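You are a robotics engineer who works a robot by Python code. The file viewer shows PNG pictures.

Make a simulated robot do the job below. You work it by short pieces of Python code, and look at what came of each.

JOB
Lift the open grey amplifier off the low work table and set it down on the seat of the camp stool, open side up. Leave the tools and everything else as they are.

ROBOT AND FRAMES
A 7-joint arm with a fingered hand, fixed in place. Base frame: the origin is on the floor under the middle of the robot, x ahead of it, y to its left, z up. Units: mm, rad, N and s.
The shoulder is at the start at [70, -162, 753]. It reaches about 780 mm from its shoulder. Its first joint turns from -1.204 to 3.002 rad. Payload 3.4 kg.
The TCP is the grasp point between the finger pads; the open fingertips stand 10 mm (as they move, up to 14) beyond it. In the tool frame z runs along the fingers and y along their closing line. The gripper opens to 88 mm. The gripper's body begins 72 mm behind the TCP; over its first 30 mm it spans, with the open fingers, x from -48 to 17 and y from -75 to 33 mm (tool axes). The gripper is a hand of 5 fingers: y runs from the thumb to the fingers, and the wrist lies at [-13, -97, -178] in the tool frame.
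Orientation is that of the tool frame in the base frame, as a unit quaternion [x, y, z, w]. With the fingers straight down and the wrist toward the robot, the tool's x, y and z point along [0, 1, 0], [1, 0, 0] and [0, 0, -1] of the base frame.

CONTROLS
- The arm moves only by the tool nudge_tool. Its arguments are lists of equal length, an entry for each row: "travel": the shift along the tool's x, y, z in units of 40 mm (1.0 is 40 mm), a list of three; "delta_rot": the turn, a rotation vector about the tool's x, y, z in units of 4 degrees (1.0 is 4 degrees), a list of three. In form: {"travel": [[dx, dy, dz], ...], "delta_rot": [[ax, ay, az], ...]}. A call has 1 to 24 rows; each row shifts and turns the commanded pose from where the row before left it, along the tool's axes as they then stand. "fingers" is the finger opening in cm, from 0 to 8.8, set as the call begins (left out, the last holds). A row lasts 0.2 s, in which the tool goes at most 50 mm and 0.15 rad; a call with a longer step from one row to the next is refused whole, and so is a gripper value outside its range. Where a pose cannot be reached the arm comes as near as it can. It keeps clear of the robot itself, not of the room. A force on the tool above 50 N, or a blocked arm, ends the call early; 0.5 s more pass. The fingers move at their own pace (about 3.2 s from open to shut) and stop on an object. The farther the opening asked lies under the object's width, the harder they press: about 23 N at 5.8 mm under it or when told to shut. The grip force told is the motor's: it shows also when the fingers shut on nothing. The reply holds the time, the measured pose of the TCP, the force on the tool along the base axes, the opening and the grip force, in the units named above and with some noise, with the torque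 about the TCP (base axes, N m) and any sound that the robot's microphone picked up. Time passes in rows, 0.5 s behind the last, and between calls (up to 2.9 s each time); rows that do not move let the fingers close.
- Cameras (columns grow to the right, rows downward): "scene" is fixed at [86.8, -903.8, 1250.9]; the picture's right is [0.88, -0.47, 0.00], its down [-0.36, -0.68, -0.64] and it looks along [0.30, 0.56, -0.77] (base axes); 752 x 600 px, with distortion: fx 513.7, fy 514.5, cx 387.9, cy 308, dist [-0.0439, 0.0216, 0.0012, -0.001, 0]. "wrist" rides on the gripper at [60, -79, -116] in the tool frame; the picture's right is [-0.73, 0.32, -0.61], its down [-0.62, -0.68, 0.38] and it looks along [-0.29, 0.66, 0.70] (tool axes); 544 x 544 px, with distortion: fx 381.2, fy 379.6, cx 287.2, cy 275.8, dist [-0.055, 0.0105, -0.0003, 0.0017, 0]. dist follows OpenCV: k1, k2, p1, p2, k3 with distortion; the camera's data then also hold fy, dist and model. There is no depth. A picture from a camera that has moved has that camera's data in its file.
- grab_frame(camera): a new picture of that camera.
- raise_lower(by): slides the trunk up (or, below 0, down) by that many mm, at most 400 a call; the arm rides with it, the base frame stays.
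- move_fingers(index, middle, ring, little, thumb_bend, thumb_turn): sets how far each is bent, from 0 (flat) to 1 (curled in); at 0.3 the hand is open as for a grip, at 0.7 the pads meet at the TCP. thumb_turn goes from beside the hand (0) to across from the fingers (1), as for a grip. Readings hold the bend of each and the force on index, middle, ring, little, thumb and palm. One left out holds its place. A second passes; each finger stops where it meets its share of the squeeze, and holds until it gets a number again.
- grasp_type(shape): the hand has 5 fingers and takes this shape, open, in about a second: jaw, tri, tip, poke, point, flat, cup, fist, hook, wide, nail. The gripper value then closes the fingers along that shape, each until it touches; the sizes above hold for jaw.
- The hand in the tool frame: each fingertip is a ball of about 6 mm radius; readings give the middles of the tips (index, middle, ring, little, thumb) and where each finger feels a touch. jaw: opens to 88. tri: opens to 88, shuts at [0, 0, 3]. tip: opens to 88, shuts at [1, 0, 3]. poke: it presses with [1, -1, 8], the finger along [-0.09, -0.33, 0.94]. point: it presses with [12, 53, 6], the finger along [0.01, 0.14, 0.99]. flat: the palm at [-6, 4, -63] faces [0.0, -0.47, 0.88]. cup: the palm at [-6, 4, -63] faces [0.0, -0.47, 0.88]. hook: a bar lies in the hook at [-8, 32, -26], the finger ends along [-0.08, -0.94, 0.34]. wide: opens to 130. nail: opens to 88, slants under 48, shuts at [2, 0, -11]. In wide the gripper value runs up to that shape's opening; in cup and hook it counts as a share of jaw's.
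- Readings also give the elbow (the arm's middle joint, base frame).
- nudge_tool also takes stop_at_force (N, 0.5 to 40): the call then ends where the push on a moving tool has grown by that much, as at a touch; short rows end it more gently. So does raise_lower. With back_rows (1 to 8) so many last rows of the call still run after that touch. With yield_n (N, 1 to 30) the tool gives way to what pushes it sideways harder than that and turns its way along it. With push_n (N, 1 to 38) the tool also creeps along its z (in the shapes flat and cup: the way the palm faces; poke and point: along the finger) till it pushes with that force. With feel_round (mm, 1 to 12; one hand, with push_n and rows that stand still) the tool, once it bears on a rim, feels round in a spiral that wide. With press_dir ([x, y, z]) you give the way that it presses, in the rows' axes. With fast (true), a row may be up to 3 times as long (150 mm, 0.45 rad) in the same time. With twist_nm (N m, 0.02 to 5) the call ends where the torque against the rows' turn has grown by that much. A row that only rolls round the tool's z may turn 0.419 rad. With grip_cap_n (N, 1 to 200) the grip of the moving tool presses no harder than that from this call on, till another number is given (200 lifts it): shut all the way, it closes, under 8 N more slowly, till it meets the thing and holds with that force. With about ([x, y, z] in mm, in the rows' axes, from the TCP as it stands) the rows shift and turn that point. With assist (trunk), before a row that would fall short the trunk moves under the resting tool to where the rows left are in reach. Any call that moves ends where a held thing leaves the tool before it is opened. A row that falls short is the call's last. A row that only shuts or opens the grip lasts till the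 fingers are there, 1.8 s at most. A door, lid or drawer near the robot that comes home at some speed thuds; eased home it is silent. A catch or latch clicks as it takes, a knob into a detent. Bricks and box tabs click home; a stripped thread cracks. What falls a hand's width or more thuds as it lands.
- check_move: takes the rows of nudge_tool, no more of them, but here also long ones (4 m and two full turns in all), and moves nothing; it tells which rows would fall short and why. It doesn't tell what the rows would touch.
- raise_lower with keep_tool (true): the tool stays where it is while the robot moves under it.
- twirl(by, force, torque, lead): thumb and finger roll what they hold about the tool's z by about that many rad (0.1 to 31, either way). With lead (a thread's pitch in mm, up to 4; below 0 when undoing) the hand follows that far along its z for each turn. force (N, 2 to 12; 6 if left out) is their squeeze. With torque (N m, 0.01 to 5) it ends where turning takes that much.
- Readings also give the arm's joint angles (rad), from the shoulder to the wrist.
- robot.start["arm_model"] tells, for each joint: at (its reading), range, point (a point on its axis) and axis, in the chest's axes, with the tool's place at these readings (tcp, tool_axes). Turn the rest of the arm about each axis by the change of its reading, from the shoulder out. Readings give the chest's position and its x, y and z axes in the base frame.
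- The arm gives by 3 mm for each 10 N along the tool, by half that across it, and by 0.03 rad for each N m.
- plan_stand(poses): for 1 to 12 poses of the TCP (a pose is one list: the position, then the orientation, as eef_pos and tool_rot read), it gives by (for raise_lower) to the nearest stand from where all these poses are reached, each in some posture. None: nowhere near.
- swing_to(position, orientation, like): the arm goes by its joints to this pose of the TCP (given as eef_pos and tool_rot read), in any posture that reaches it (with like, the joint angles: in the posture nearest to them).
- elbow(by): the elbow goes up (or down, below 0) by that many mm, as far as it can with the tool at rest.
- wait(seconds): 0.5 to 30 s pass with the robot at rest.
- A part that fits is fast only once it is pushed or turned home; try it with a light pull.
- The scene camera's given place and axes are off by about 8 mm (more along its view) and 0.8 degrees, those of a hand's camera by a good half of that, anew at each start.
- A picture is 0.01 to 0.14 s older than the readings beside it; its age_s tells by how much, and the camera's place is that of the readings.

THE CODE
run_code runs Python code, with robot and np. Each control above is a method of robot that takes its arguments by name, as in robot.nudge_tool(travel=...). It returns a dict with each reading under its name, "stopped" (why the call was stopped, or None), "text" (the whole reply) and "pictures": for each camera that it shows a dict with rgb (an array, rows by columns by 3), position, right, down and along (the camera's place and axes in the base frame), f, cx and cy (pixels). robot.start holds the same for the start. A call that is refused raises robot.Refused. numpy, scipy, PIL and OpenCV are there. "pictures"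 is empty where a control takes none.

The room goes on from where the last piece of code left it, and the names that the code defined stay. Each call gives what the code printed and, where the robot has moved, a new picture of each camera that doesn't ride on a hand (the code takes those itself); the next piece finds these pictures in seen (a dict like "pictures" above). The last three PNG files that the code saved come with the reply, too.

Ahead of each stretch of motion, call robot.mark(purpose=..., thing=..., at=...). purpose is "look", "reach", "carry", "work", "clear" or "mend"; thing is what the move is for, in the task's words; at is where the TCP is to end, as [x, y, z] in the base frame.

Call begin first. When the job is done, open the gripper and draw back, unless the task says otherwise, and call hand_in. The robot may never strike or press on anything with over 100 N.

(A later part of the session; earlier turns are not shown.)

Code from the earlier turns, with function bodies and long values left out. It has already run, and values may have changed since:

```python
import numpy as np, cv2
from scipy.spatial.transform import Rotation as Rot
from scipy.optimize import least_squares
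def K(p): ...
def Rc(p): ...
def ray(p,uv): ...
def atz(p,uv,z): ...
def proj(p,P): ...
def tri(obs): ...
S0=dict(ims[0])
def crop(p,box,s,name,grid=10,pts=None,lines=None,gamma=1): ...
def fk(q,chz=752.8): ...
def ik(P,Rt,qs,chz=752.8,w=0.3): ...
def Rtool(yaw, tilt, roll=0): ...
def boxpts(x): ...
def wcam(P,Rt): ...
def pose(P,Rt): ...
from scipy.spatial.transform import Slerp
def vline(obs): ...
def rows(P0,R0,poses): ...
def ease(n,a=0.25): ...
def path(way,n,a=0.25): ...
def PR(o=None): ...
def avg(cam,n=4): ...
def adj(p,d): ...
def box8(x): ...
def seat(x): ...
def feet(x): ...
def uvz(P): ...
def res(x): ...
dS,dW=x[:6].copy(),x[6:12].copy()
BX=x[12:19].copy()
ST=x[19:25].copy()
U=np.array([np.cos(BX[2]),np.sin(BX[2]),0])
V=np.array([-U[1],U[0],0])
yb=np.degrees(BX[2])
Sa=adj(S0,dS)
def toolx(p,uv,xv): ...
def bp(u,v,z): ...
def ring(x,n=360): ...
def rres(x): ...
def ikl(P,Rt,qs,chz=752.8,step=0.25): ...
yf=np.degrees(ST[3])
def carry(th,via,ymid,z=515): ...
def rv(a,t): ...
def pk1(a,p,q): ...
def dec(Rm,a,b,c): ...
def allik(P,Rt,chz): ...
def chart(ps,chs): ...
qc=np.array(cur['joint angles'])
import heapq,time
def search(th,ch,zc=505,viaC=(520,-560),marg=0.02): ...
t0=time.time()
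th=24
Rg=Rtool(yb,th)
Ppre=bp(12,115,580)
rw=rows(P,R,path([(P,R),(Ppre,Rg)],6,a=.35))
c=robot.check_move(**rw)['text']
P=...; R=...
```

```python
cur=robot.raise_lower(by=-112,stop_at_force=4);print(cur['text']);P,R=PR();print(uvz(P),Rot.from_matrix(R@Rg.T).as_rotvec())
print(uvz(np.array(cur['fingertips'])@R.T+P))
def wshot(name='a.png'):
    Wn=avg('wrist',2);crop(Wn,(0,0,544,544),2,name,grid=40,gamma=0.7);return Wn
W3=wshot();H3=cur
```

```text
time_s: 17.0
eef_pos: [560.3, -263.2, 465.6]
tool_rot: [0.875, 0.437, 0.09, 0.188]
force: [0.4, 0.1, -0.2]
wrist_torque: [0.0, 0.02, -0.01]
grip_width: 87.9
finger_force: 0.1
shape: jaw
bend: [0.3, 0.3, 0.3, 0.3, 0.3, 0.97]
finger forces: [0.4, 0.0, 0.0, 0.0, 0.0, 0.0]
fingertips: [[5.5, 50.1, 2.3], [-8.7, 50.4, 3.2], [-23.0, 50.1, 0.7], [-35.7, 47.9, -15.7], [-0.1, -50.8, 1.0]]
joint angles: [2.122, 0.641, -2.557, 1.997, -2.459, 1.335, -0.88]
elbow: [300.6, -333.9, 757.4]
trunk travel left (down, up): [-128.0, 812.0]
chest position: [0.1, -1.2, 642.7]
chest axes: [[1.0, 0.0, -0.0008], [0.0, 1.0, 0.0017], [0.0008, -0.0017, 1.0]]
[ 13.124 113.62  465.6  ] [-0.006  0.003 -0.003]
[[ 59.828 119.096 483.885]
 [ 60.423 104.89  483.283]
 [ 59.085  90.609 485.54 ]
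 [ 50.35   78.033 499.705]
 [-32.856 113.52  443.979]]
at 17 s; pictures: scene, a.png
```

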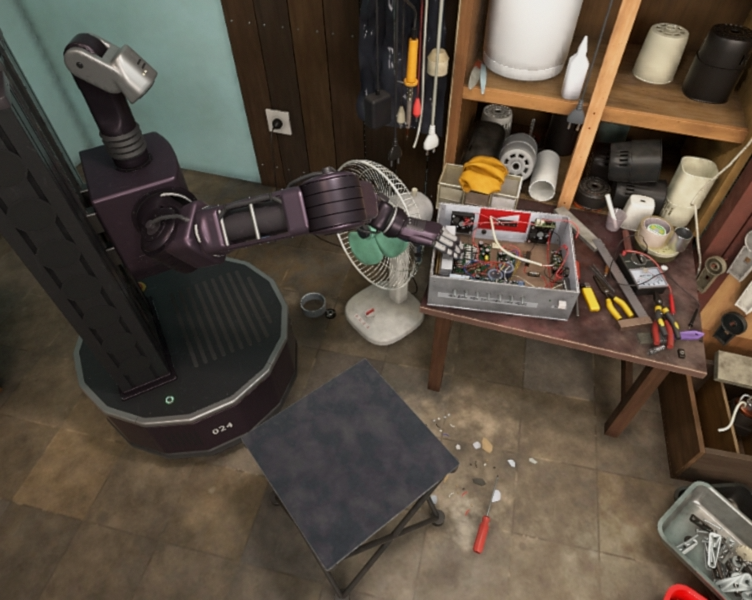

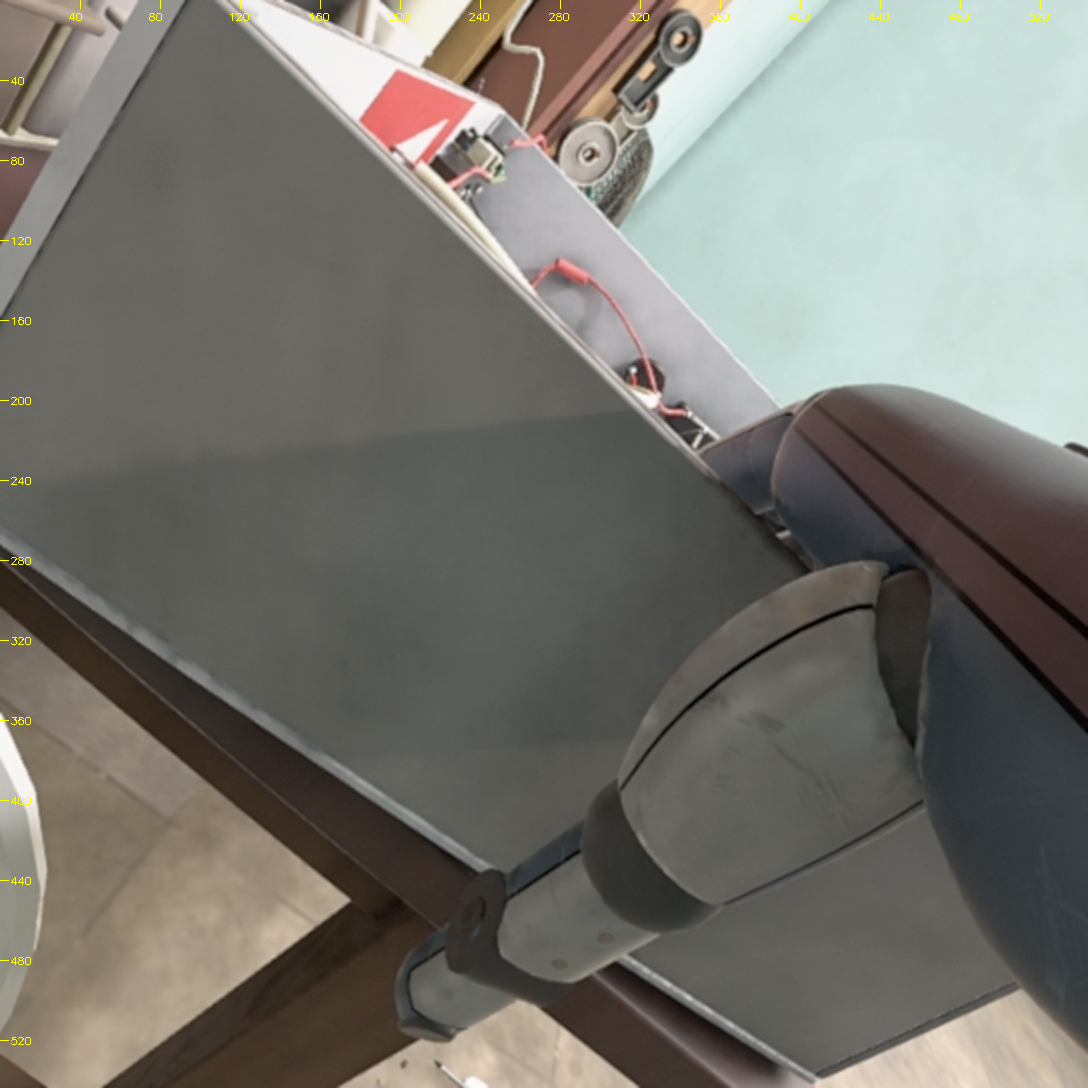

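```python
Pg=P.copy()
def carry2(viaC,ymid,th=24,zc=505,off=130,yend=None,n=17):
    yend=yf if yend is None else yend
    def tcp(c,y): return np.array(c)-off*np.array([np.cos(np.radians(y)),np.sin(np.radians(y)),0])
    way=[(np.r_[Pg[:2],zc],Rtool(yb,th)),(tcp(np.r_[viaC,zc],ymid),Rtool(ymid,th)),(tcp(np.r_[ST[:2],zc-40],yend),Rtool(yend,th))]
    return [way[0]]+path(way,n,.05)+[(tcp(np.r_[ST[:2],z],yend),Rtool(yend,th)) for z in (430,400,375)]
for th_ in (24,30):
  for viaC in [(520,-560),(480,-480),(560,-620)]:
    for ymid in (-35,-25,-15,-5):
        print(th_,viaC,ymid,robot.check_move(**rows(P,R,carry2(viaC,ymid,th_)))['text'].split('\n')[0][:190])
```

```text
24 (520, -560) -35 would fall short: row 13 (row 13: joint 7 at its end (1 is at the shoulder); short by 9.0 mm and 0.017 rad; another posture of the arm reaches the last pose; with assist the robot looks for 
24 (520, -560) -25 would fall short: row 13 (row 13: joint 7 at its end (1 is at the shoulder); short by 33.0 mm and 0.07 rad; another posture of the arm reaches the last pose; with assist the robot looks for 
24 (520, -560) -15 would fall short: row 11 (row 11: joint 7 at its end (1 is at the shoulder); short by 6.0 mm and 0.017 rad; another posture of the arm reaches the last pose; with assist the robot looks for 
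24 (520, -560) -5 would fall short: row 9 (row 9: joint 7 at its end (1 is at the shoulder); short by 16.0 mm and 0.035 rad; another posture of the arm reaches the last pose; with assist the robot looks for a
24 (480, -480) -35 would fall short: row 5, 7, 8, 14 (row 5: joint 3, 6 at its end (1 is at the shoulder); short by 35.0 mm and 0.0 rad; another posture of the arm reaches the last pose; with assist the robot 
24 (480, -480) -25 would fall short: row 13 (row 13: joint 7 at its end (1 is at the shoulder); short by 27.0 mm and 0.052 rad; another posture of the arm reaches the last pose; with assist the robot looks for
24 (480, -480) -15 would fall short: row 12 (row 12: joint 7 at its end (1 is at the shoulder); short by 18.0 mm and 0.035 rad; another posture of the arm reaches the last pose; with assist the robot looks for
24 (480, -480) -5 would fall short: row 11 (row 11: joint 7 at its end (1 is at the shoulder); short by 30.0 mm and 0.035 rad; another posture of the arm reaches the last pose; with assist the robot looks for
24 (560, -620) -35 would fall short: row 13 (row 13: joint 7 at its end (1 is at the shoulder); short by 7.0 mm and 0.017 rad; another posture of the arm reaches the last pose; with assist the robot looks for 
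24 (560, -620) -25 would fall short: row 12 (row 12: joint 7 at its end (1 is at the shoulder); short by 17.0 mm and 0.035 rad; another posture of the arm reaches the last pose; with assist the robot looks for
24 (560, -620) -15 would fall short: row 10, 11, 12, 13, 14, 15, 16, 17, 18, 19, 20, 21 (row 10: joint 7 at its end (1 is at the shoulder); short by 21.0 mm and 0.052 rad; another posture of the arm reaches th
24 (560, -620) -5 would fall short: row 8, 9, 10, 11, 12, 13, 14, 15, 16, 17, 18, 19, 20, 21 (row 8: joint 7 at its end (1 is at the shoulder); short by 23.0 mm and 0.052 rad; another posture of the arm reach
30 (520, -560) -35 every row is in reach
30 (520, -560) -25 every row is in reach
30 (520, -560) -15 every row is in reach
30 (520, -560) -5 would fall short: row 9 (row 9: joint 7 at its end (1 is at the shoulder); short by 9.0 mm and 0.017 rad; another posture of the arm reaches the last pose; with assist the robot looks for a 
30 (480, -480) -35 would fall short: row 2, 3, 4, 5, 6, 7 (row 2: joint 3, 6 at its end (1 is at the shoulder); short by 21.0 mm and 0.0 rad; another posture of the arm reaches the last pose; with assist the r
30 (480, -480) -25 would fall short: row 2 (row 2: joint 3, 6 at its end (1 is at the shoulder); short by 13.0 mm and 0.017 rad; another posture of the arm reaches the last pose; with assist the robot looks fo
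30 (480, -480) -15 every row is in reach
30 (480, -480) -5 every row is in reach
30 (560, -620) -35 every row is in reach
30 (560, -620) -25 every row is in reach
30 (560, -620) -15 would fall short: row 10 (row 10: joint 7 at its end (1 is at the shoulder); short by 9.0 mm and 0.017 rad; another posture of the arm reaches the last pose; with assist the robot looks for 
30 (560, -620) -5 would fall short: row 8 (row 8: joint 7 at its end (1 is at the shoulder); short by 17.0 mm and 0.035 rad; another posture of the arm reaches the last pose; with assist the robot looks for a
at 17 s; pictures: scene
```

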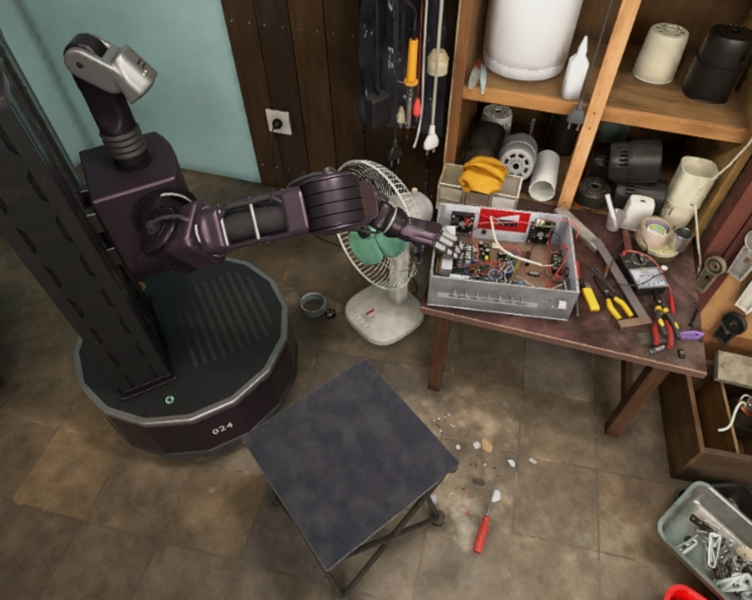

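```python
def still(n): return dict(travel=[[0,0,0]]*n,delta_rot=[[0,0,0]]*n)
def rep():
    P,R=PR();print(cur['text']);print('uvz',uvz(P),'tilt',np.degrees(np.arcsin(R[2,1])),'roll',np.degrees(np.arcsin(R[2,0])));print(uvz(np.array(cur['fingertips'])@R.T+P))
cur=robot.nudge_tool(fingers=0,**still(3));rep()
W4=wshot();H4=cur
```

```text
time_s: 20.0
eef_pos: [560.2, -263.2, 468.4]
tool_rot: [0.875, 0.439, 0.087, 0.185]
force: [3.4, -3.2, 5.4]
mean force: [1.67, -1.42, 1.98]
wrist_torque: [0.13, 0.3, 0.17]
grip_width: 45.7
finger_force: 23.1
shape: jaw
bend: [0.39, 0.45, 0.43, 0.41, 0.58, 1.0]
finger forces: [12.1, 7.2, 3.3, 4.5, 20.1, 0.1]
fingertips: [[5.0, 38.7, 3.9], [-9.0, 34.1, 2.8], [-23.4, 36.2, 0.3], [-36.3, 39.2, -11.7], [0.4, -18.9, 2.4]]
touch: [[5.9, 35.4, -11.3], [-8.6, 30.6, 2.3], [-22.5, 31.6, -2.1], [-36.4, 35.8, -10.6], [0.6, -16.2, 2.8]]
joint angles: [2.129, 0.644, -2.555, 1.993, -2.45, 1.323, -0.895]
elbow: [300.1, -335.8, 760.6]
joints allow a turn about the tool's z of: [0.175, -1.222]
trunk travel left (down, up): [-128.0, 812.0]
chest position: [0.0, -1.2, 642.8]
chest axes: [[1.0, 0.0, -0.0006], [0.0, 1.0, 0.0017], [0.0006, -0.0017, 1.0]]
uvz [ 13.044 113.56  468.4  ] tilt 23.58317905902775 roll -0.5831994594644289
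[[ 50.073 118.674 480.258]
 [ 45.414 104.667 479.568]
 [ 46.336  90.3   482.846]
 [ 44.281  77.525 495.175]
 [ -3.317 113.864 458.635]]
at 20 s; pictures: scene, a.png
```

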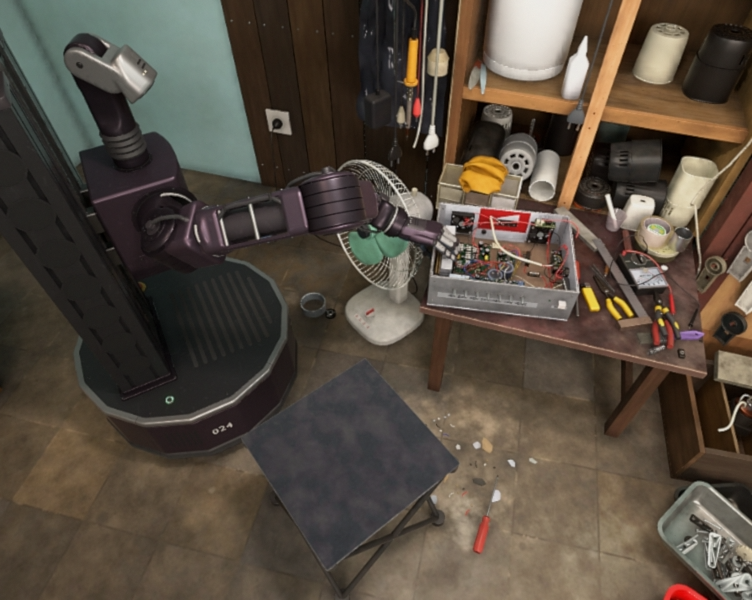

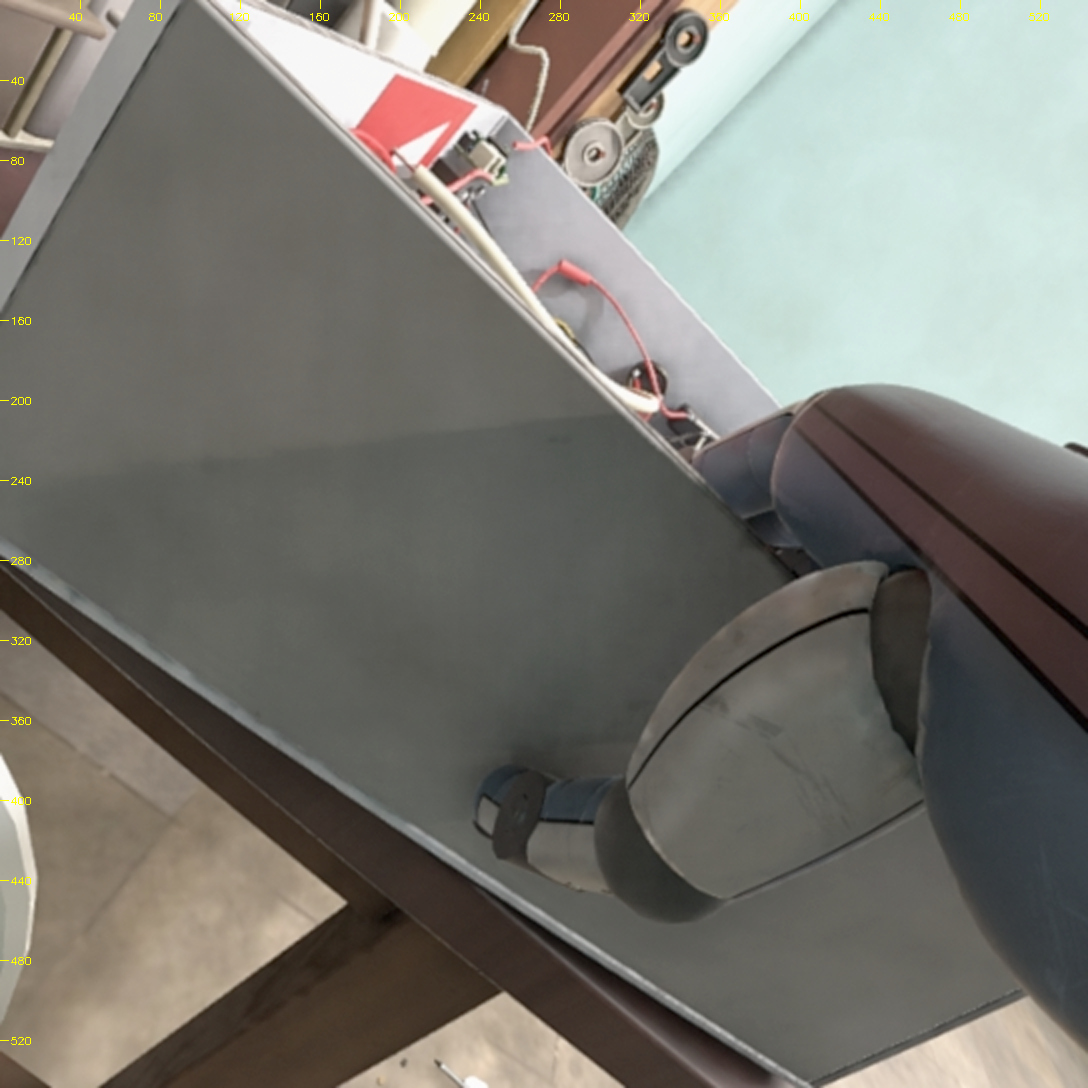

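```python
P,R=PR();R2=R@Rot.from_euler('x',-5,degrees=True).as_matrix()
rw=rows(P,R,path([(P,R),(P+[0,0,20],R2)],6,a=.3))
c=robot.check_move(**rw)['text'];print(c)
if c.startswith('every'):
    robot.mark(purpose='carry',thing='open grey amplifier',at=(P+[0,0,20]).round().tolist())
    cur=robot.nudge_tool(**rw);rep()
    W5=wshot();H5=cur
    S5=avg('scene',2);crop(S5,(400,170,620,340),6,'b.png',pts=proj(Sa,box8(BX)))
```

```text
every row is in reach
fingertips at the last pose, as now bent (base frame): [[592.0, -280.0, 501.0], [580.0, -289.0, 500.0], [571.0, -300.0, 504.0], [561.0, -308.0, 516.0], [548.0, -253.0, 475.0]]
time_s: 22.2
eef_pos: [561.2, -262.2, 493.4]
tool_rot: [0.865, 0.43, 0.116, 0.23]
force: [-0.2, 0.3, 0.1]
wrist_torque: [-0.04, -0.01, 0.01]
grip_width: 21.5
finger_force: 5.7
shape: jaw
bend: [0.54, 0.6, 0.51, 0.45, 0.76, 1.0]
finger forces: [0.0, 0.0, 0.0, 0.0, 0.0, 0.1]
fingertips: [[5.1, 24.0, 2.6], [-9.7, 18.3, 3.0], [-23.4, 28.4, -0.4], [-35.5, 34.3, -10.0], [1.7, -3.2, 0.6]]
joint angles: [2.164, 0.634, -2.555, 2.047, -2.508, 1.426, -0.846]
elbow: [299.5, -332.6, 766.0]
joints allow a turn about the tool's z of: [0.0, -1.222]
trunk travel left (down, up): [-130.0, 810.0]
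chest position: [0.2, -1.2, 642.7]
chest axes: [[1.0, -0.0001, -0.0008], [0.0001, 1.0, 0.0017], [0.0008, -0.0017, 1.0]]
stopped in row 6: the held thing left the tool; the commanded pose is now the measured one
uvz [ 13.245 114.96  493.4  ] tilt 29.862379044480182 roll 0.16509775908483512
[[ 35.377 119.929 503.11 ]
 [ 30.564 105.16  499.882]
 [ 37.565  91.405 507.82 ]
 [ 37.845  79.271 519.048]
 [ 10.777 116.678 491.291]]
at 23 s; pictures: scene, a.png, b.png
```

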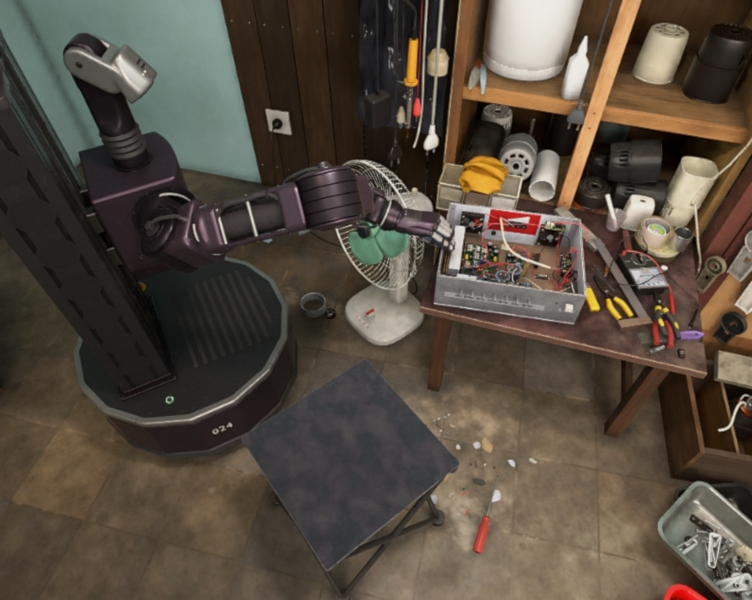

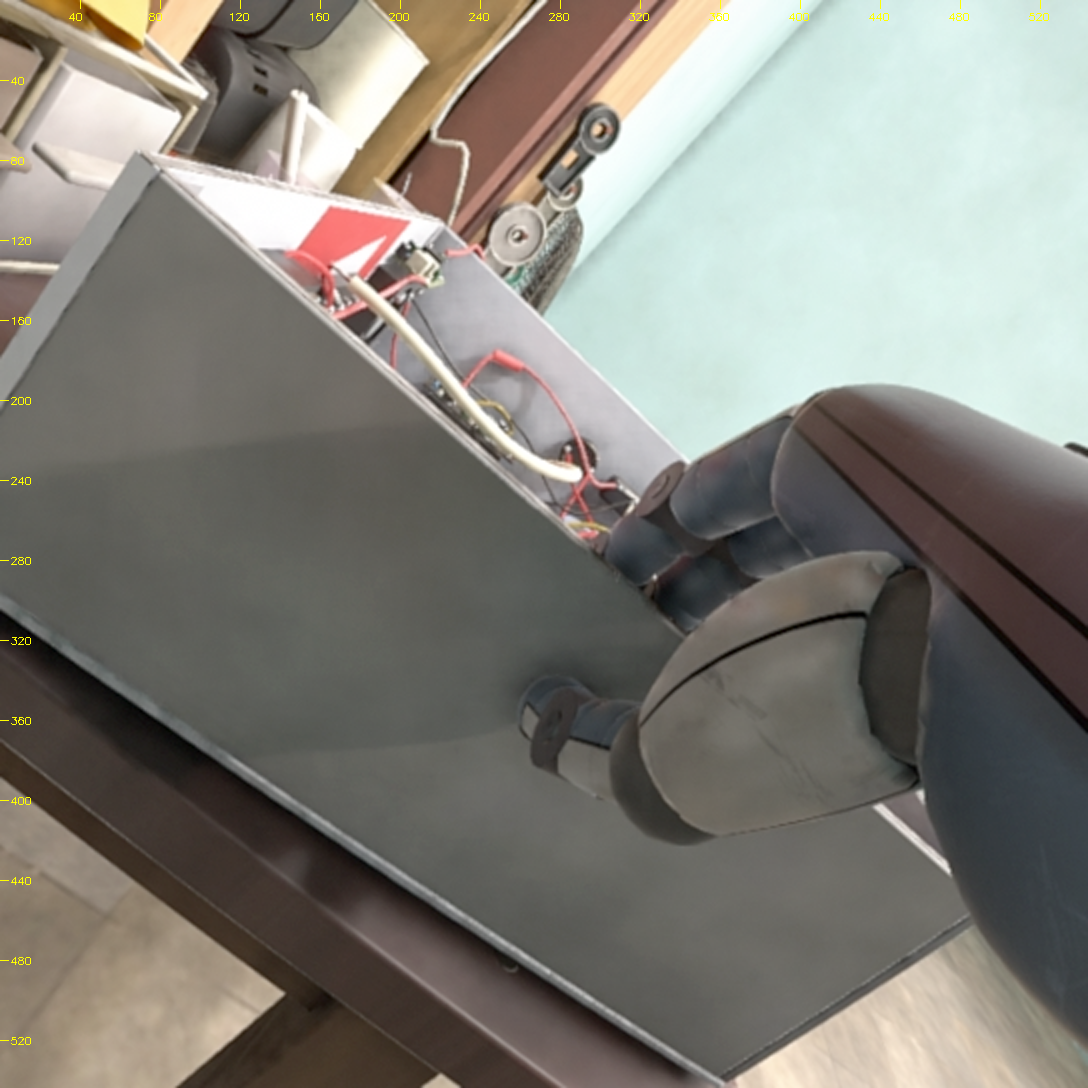

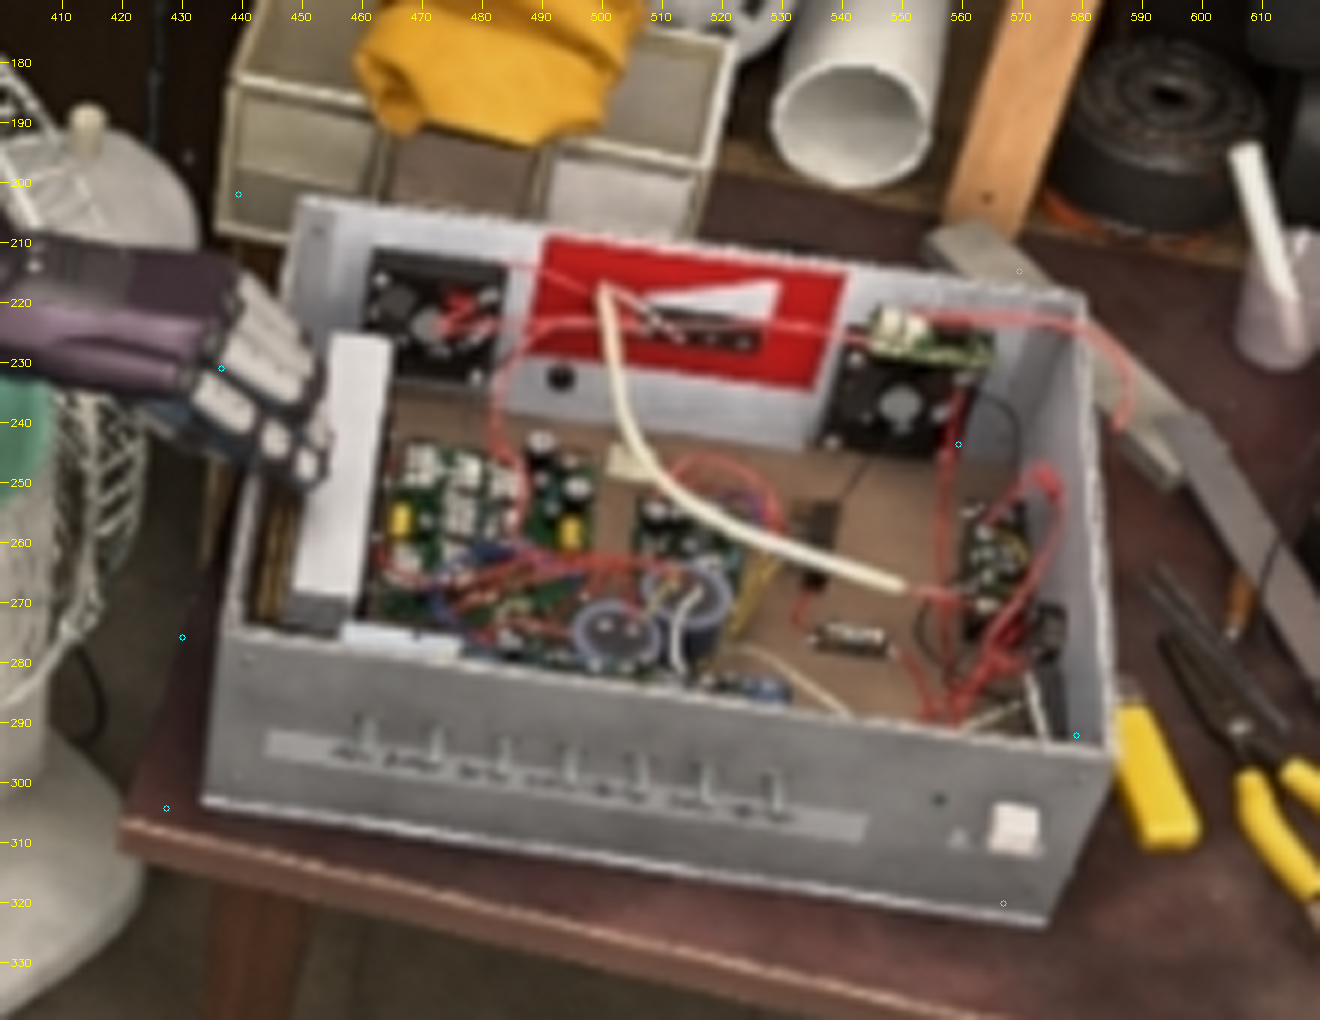

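```python
cur=robot.wait(seconds=0.5);rep()
W6=wshot();H6=cur
S6=avg('scene',6);crop(S6,(415,190,615,335),7,'b.png')
```

```text
time_s: 23.1
eef_pos: [561.7, -262.3, 492.9]
tool_rot: [0.865, 0.43, 0.116, 0.232]
force: [-0.9, 0.1, 4.6]
mean force: [-0.53, 0.25, 5.13]
wrist_torque: [-0.1, -0.03, -0.04]
grip_width: 17.8
finger_force: 5.1
shape: jaw
bend: [0.56, 0.6, 0.54, 0.45, 0.73, 1.0]
finger forces: [0.0, 5.5, 0.0, 0.1, 0.0, 0.0]
fingertips: [[5.1, 22.4, 2.3], [-10.2, 17.6, 2.3], [-22.3, 23.8, -0.1], [-35.5, 34.3, -10.0], [0.6, -1.7, -0.7]]
touch: [-, [-10.1, 14.8, 9.2], -, -, -]
joint angles: [2.159, 0.632, -2.557, 2.044, -2.513, 1.428, -0.845]
elbow: [298.3, -330.0, 769.1]
trunk travel left (down, up): [-130.0, 810.0]
chest position: [-0.3, -0.9, 642.8]
chest axes: [[1.0, 0.0, 0.0], [0.0, 1.0, 0.0013], [0.0, -0.0013, 1.0]]
uvz [ 13.706 115.18  492.9  ] tilt 30.060695309470923 roll 0.06643621246253048
[[ 34.271 120.164 502.136]
 [ 30.038 104.888 499.714]
 [ 34.139  92.761 504.883]
 [ 38.2    79.524 518.695]
 [ 11.887 115.79  492.655]]
at 23 s; pictures: scene, a.png, b.png
```

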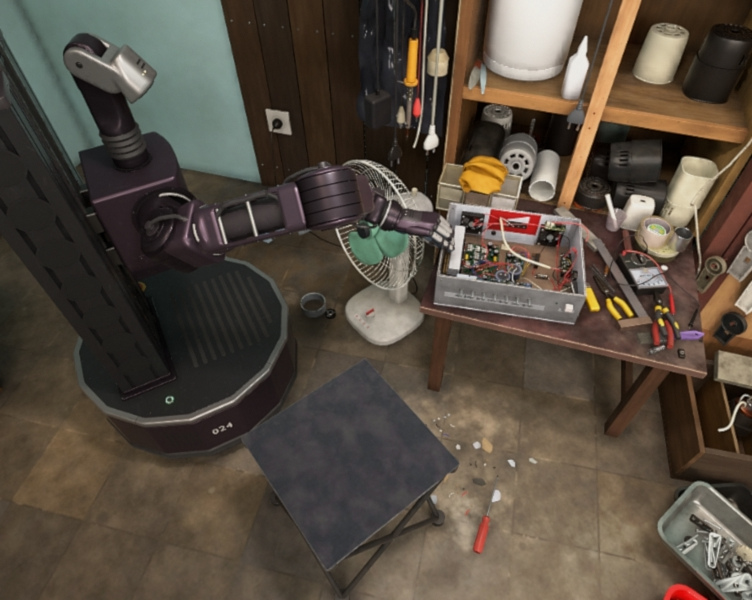

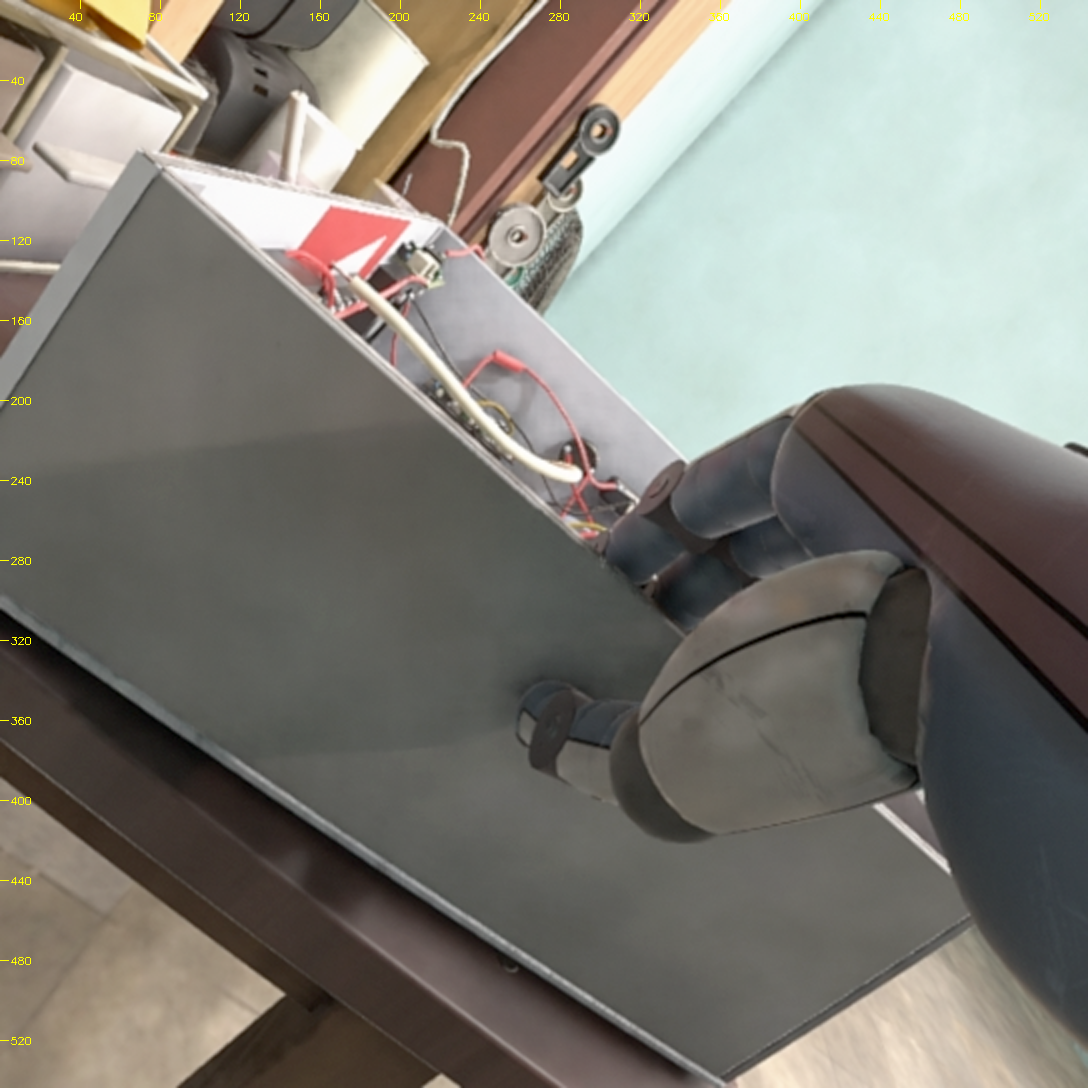

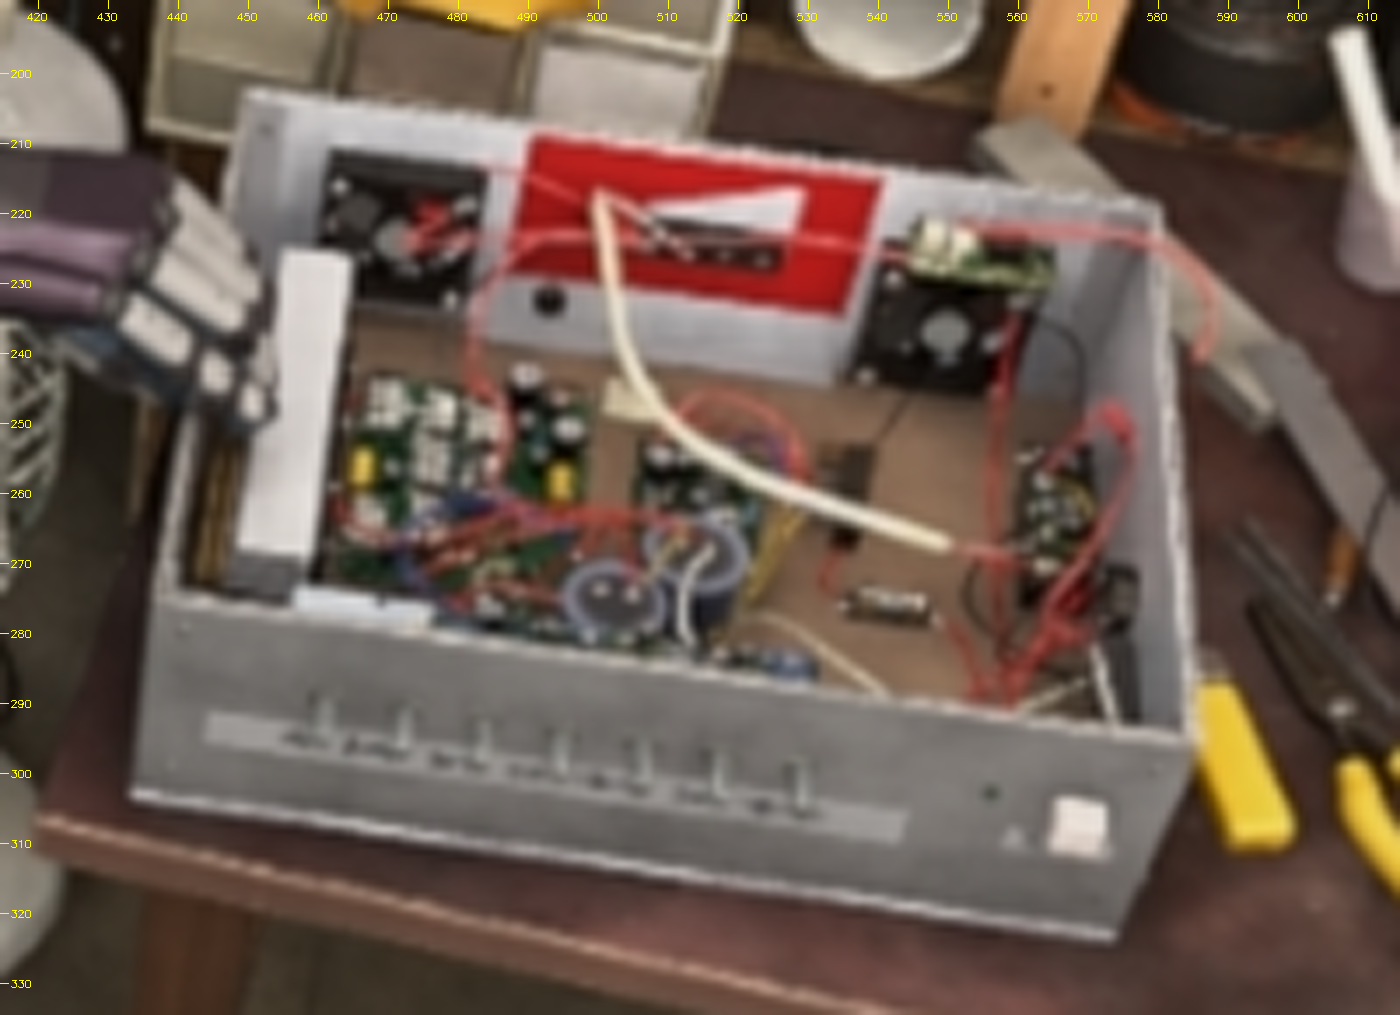

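```python
L_,W_,H_=BX[3:6]
BL=np.array([[0,0,0],[L_,0,0],[L_,W_,0],[0,W_,0],[0,0,-H_],[L_,0,-H_],[L_,W_,-H_],[0,W_,-H_]])
def bw(x,Pl): return Rot.from_euler('ZYX',x[3:]).apply(Pl)+x[:3]
def fitbox(obs,x0):
    def f(x): return np.concatenate([(proj(c,bw(x,BL[i] if np.isscalar(i) else i))[0]-uv)/s for c,i,uv,s in obs])
    r=least_squares(f,x0,x_scale=[1,1,1,.01,.01,.01]);print('pos',r.x[:3],'uvz',uvz(r.x[:3]),'ypr',np.degrees(r.x[3:]),'res',r.fun.round(1));return r.x
W6a=adj(W6,dW)
XB=fitbox([(Sa,0,(437.3,275.5),.5),(Sa,1,(585.7,295.7),.5),(Sa,2,(580,218.3),.5),(Sa,3,(449.5,202.3),.5),(Sa,4,(433,303.6),.5),(Sa,5,(574,323.8),.5),(W6a,3,(69,75),2),(W6a,2,(220,109),2)],np.array([BX[0],BX[1],BX[6],BX[2],0,0]))
P,R=PR();print(uvz(P+R@np.array([-10.1,14.8,9.2])))
P4,R4=PR(H4);print(uvz(np.array(H4['touch'])@R4.T+P4))
print(H4['text'])
d=np.abs(S6['rgb'].astype(int)-S0['rgb']).max(2).astype(np.uint8)
crop(np.dstack([np.clip(d.astype(int)*4,0,255).astype(np.uint8)]*3),(400,150,730,390),4,'a.png',grid=20)
```

```text
pos [ 493.69  -352.122  521.515] uvz [ 13.098   2.516 521.515] ypr [-39.084   0.017   0.041] res [-1.1 -0.5  1.4  0.7 -0.1 -0.3 -0.6 -0.9  1.2  0.1 -0.8  0.1 -0.3  0.4  0.2  0.2]
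[ 31.071 104.991 492.339]
[[ 40.967 119.704 492.858]
 [ 42.007 105.058 478.622]
 [ 41.16   91.204 483.196]
 [ 41.605  77.401 492.807]
 [ -0.682 114.071 459.347]]
time_s: 20.0
eef_pos: [560.2, -263.2, 468.4]
tool_rot: [0.875, 0.439, 0.087, 0.185]
force: [3.4, -3.2, 5.4]
mean force: [1.67, -1.42, 1.98]
wrist_torque: [0.13, 0.3, 0.17]
grip_width: 45.7
finger_force: 23.1
shape: jaw
bend: [0.39, 0.45, 0.43, 0.41, 0.58, 1.0]
finger forces: [12.1, 7.2, 3.3, 4.5, 20.1, 0.1]
fingertips: [[5.0, 38.7, 3.9], [-9.0, 34.1, 2.8], [-23.4, 36.2, 0.3], [-36.3, 39.2, -11.7], [0.4, -18.9, 2.4]]
touch: [[5.9, 35.4, -11.3], [-8.6, 30.6, 2.3], [-22.5, 31.6, -2.1], [-36.4, 35.8, -10.6], [0.6, -16.2, 2.8]]
joint angles: [2.129, 0.644, -2.555, 1.993, -2.45, 1.323, -0.895]
elbow: [300.1, -335.8, 760.6]
joints allow a turn about the tool's z of: [0.175, -1.222]
trunk travel left (down, up): [-128.0, 812.0]
chest position: [0.0, -1.2, 642.8]
chest axes: [[1.0, 0.0, -0.0006], [0.0, 1.0, 0.0017], [0.0006, -0.0017, 1.0]]
at 23 s; pictures: a.png
```

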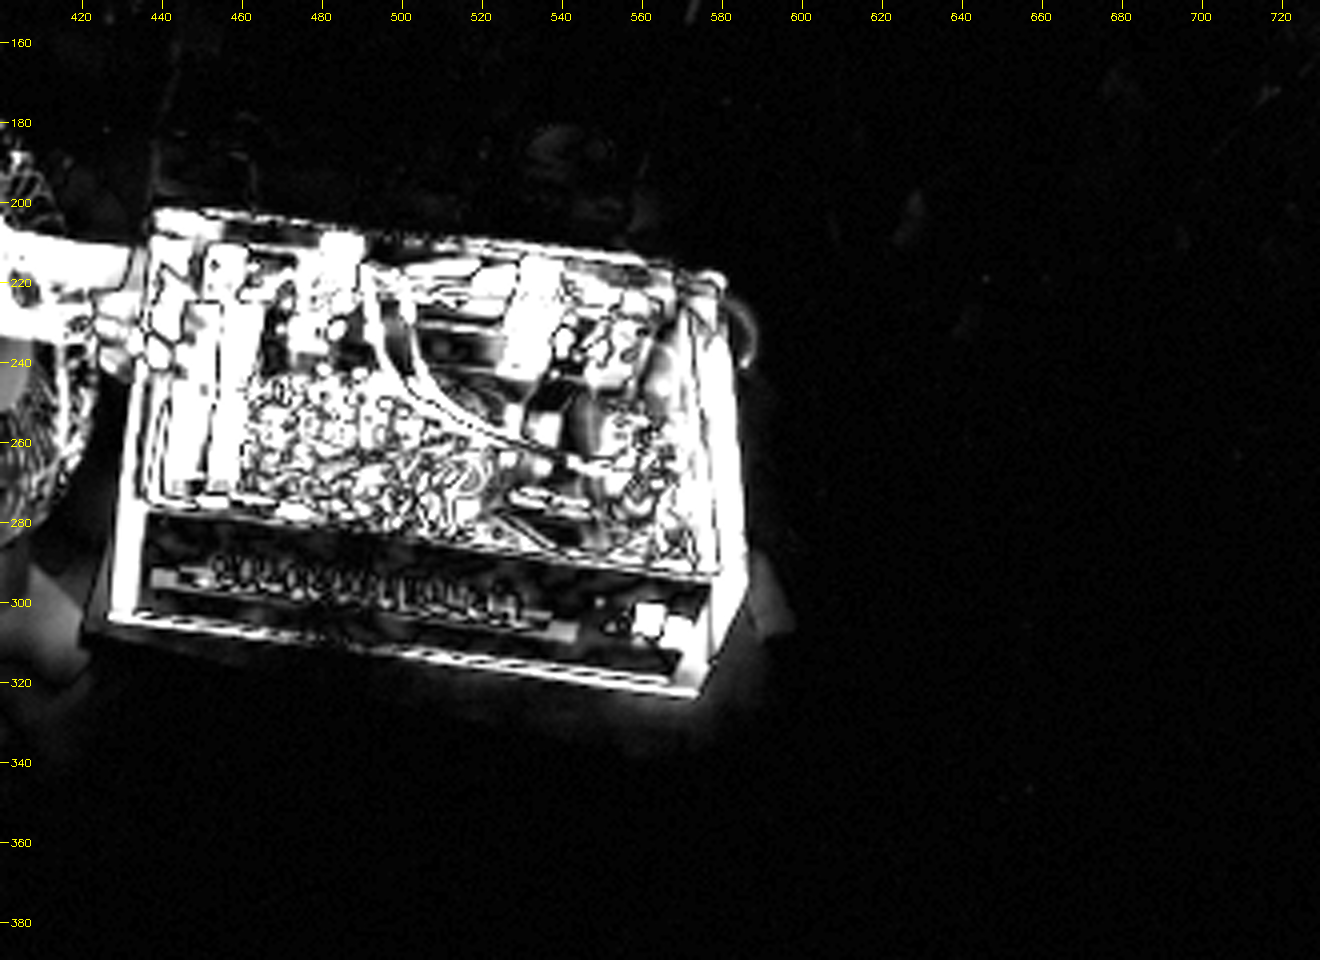

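```python
BX0=BX.copy();U0=U.copy();V0=V.copy()
def setbox(XB):
    global U,V,yb
    BX[0],BX[1],BX[2]=XB[0],XB[1],XB[3];U=np.array([np.cos(BX[2]),np.sin(BX[2]),0]);V=np.array([-U[1],U[0],0]);yb=np.degrees(BX[2])
setbox(XB)
P,R=PR();print(uvz(P));u_,v_,z_=uvz(P)
Rg=Rtool(yb,27)
sl=Slerp([0,1],Rot.from_matrix([R,Rg]))
us=[0,0,.02,.06,.12,.19,.27,.35,.43,.51,.59,.67,.75,.83,.9,.96,1,1,1,1]
zs=[495,496,496,496,496,496,495,494,493,491,489,487,484,481,478,475,472,469,467,466]
ps=[(bp(u_+(27-u_)*a,v_+(119-v_)*a,z),sl(a).as_matrix()) for a,z in zip(us,zs)]
rw=rows(P,R,ps)
c=robot.check_move(**rows(P,R,ps+[(bp(27,119,476),Rtool(yb,30))]))['text'];print(c)
c=robot.check_move(**rw)['text'];print(c)
if c.startswith('every'):
    robot.mark(purpose='mend',thing='open grey amplifier',at=ps[-1][0].round().tolist())
    cur=robot.nudge_tool(fingers=8.0,stop_at_force=6,**rw);rep();W7=wshot();H7=cur
```

```text
[ -3.837 112.6   492.9  ]
every row is in reach
fingertips at the last pose, as now bent (base frame): [[608.0, -285.0, 482.0], [595.0, -294.0, 480.0], [591.0, -307.0, 486.0], [586.0, -320.0, 500.0], [588.0, -274.0, 473.0]]
every row is in reach
fingertips at the last pose, as now bent (base frame): [[609.0, -286.0, 471.0], [595.0, -294.0, 470.0], [591.0, -308.0, 475.0], [587.0, -321.0, 489.0], [588.0, -274.0, 463.0]]
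time_s: 27.4
eef_pos: [588.6, -276.0, 463.8]
tool_rot: [0.879, 0.417, 0.097, 0.21]
force: [0.8, -0.4, 0.4]
wrist_torque: [-0.02, -0.04, -0.01]
grip_width: 81.3
finger_force: 0.0
shape: jaw
bend: [0.33, 0.33, 0.34, 0.37, 0.33, 0.98]
finger forces: [0.0, 0.1, 0.1, 0.1, 0.0, 0.0]
fingertips: [[5.0, 46.1, 4.0], [-7.9, 45.9, 3.6], [-22.3, 45.7, -0.7], [-36.4, 42.8, -13.2], [-1.0, -46.9, 1.9]]
joint angles: [2.063, 0.613, -2.541, 1.862, -2.475, 1.318, -0.89]
elbow: [312.0, -327.3, 748.3]
joints allow a turn about the tool's z of: [0.349, -1.222]
trunk travel left (down, up): [-130.0, 810.0]
chest position: [0.2, -1.2, 642.7]
chest axes: [[1.0, 0.0, -0.0009], [0.0, 1.0, 0.0017], [0.0009, -0.0017, 1.0]]
uvz [ 25.68  118.925 463.8  ] tilt 26.74756227416986 roll -0.2643533548311855
[[ 68.667 123.839 480.953]
 [ 68.259 110.942 481.279]
 [ 66.09   96.568 485.096]
 [ 57.821  82.545 495.018]
 [-15.35  117.977 441.   ]]
at 27 s; pictures: scene, a.png
```

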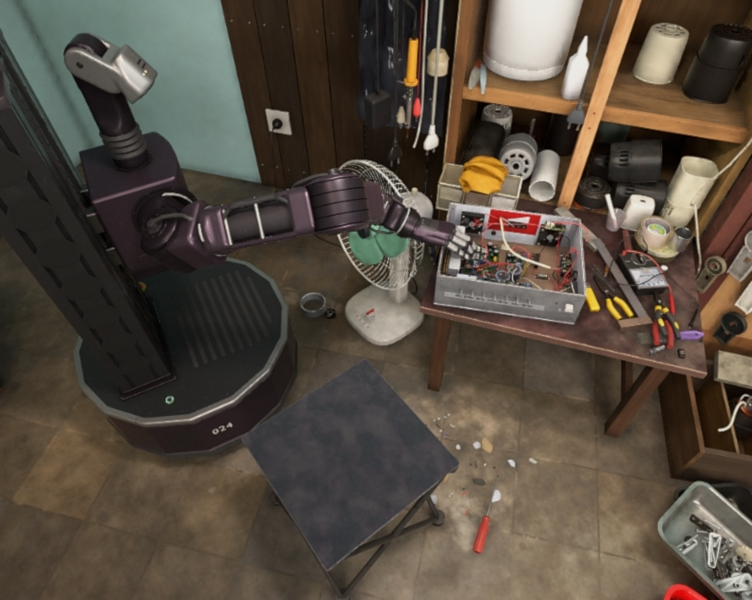

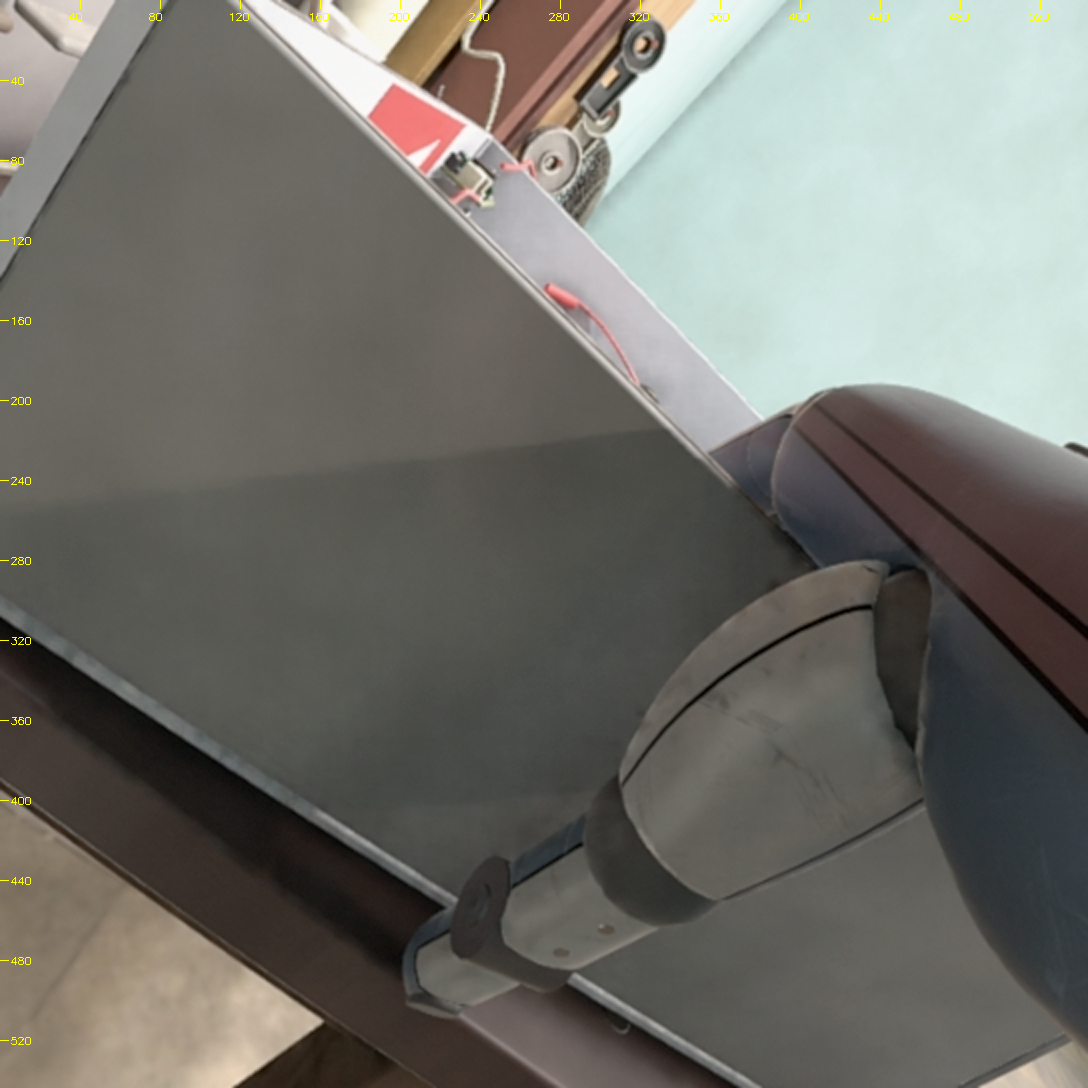

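```python
cur=robot.move_fingers(index=0.8,middle=0.8,ring=0.8,thumb_bend=0.7);rep()
if cur['finger forces'][4]<15:
    cur=robot.wait(seconds=1.0);rep()
H8=cur;P,R=PR()
def touches():
    P,R=PR()
    for t in cur.get('touch',[]):
        try: print('touch',uvz(P+R@np.array(t,float)))
        except Exception as e: print('touch -')
touches()
W8=wshot()
```

```text
time_s: 28.6
eef_pos: [589.7, -276.9, 466.8]
tool_rot: [0.881, 0.415, 0.097, 0.206]
force: [2.8, -6.5, 7.1]
mean force: [0.4, -2.22, 3.11]
wrist_torque: [0.36, 0.27, 0.06]
grip_width: 52.8
finger_force: 22.8
shape: fingers
bend: [0.43, 0.57, 0.56, 0.36, 0.35, 0.98]
finger forces: [10.4, 9.9, 7.8, 0.0, 16.6, 0.1]
fingertips: [[10.9, 31.6, 6.7], [-9.1, 22.4, 2.2], [-25.1, 20.2, 1.1], [-36.8, 42.6, -12.6], [2.9, -36.5, 4.5]]
touch: [[10.9, 25.2, -15.6], [-10.2, 19.2, 4.3], [-25.2, 17.5, -0.5], -, [2.3, -33.8, 6.6]]
joint angles: [2.07, 0.618, -2.539, 1.859, -2.466, 1.309, -0.899]
elbow: [310.8, -326.8, 747.1]
trunk travel left (down, up): [-130.0, 810.0]
chest position: [-0.2, -1.4, 642.8]
chest axes: [[1.0, -0.0003, -0.0002], [0.0003, 1.0, 0.0019], [0.0002, -0.0019, 1.0]]
uvz [ 27.102 118.92  466.8  ] tilt 26.31971124282753 roll -0.003780648120889842
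[[ 58.485 129.562 474.805]
 [ 48.079 109.647 474.76 ]
 [ 45.488  93.668 474.772]
 [ 59.395  81.855 496.984]
 [ -3.594 122.071 446.583]]
touch [ 42.862 129.692 491.955]
touch [ 46.133 108.563 471.459]
touch [ 42.358  93.594 475.009]
touch -
touch [ -0.248 121.443 445.898]
at 29 s; pictures: scene, a.png
```

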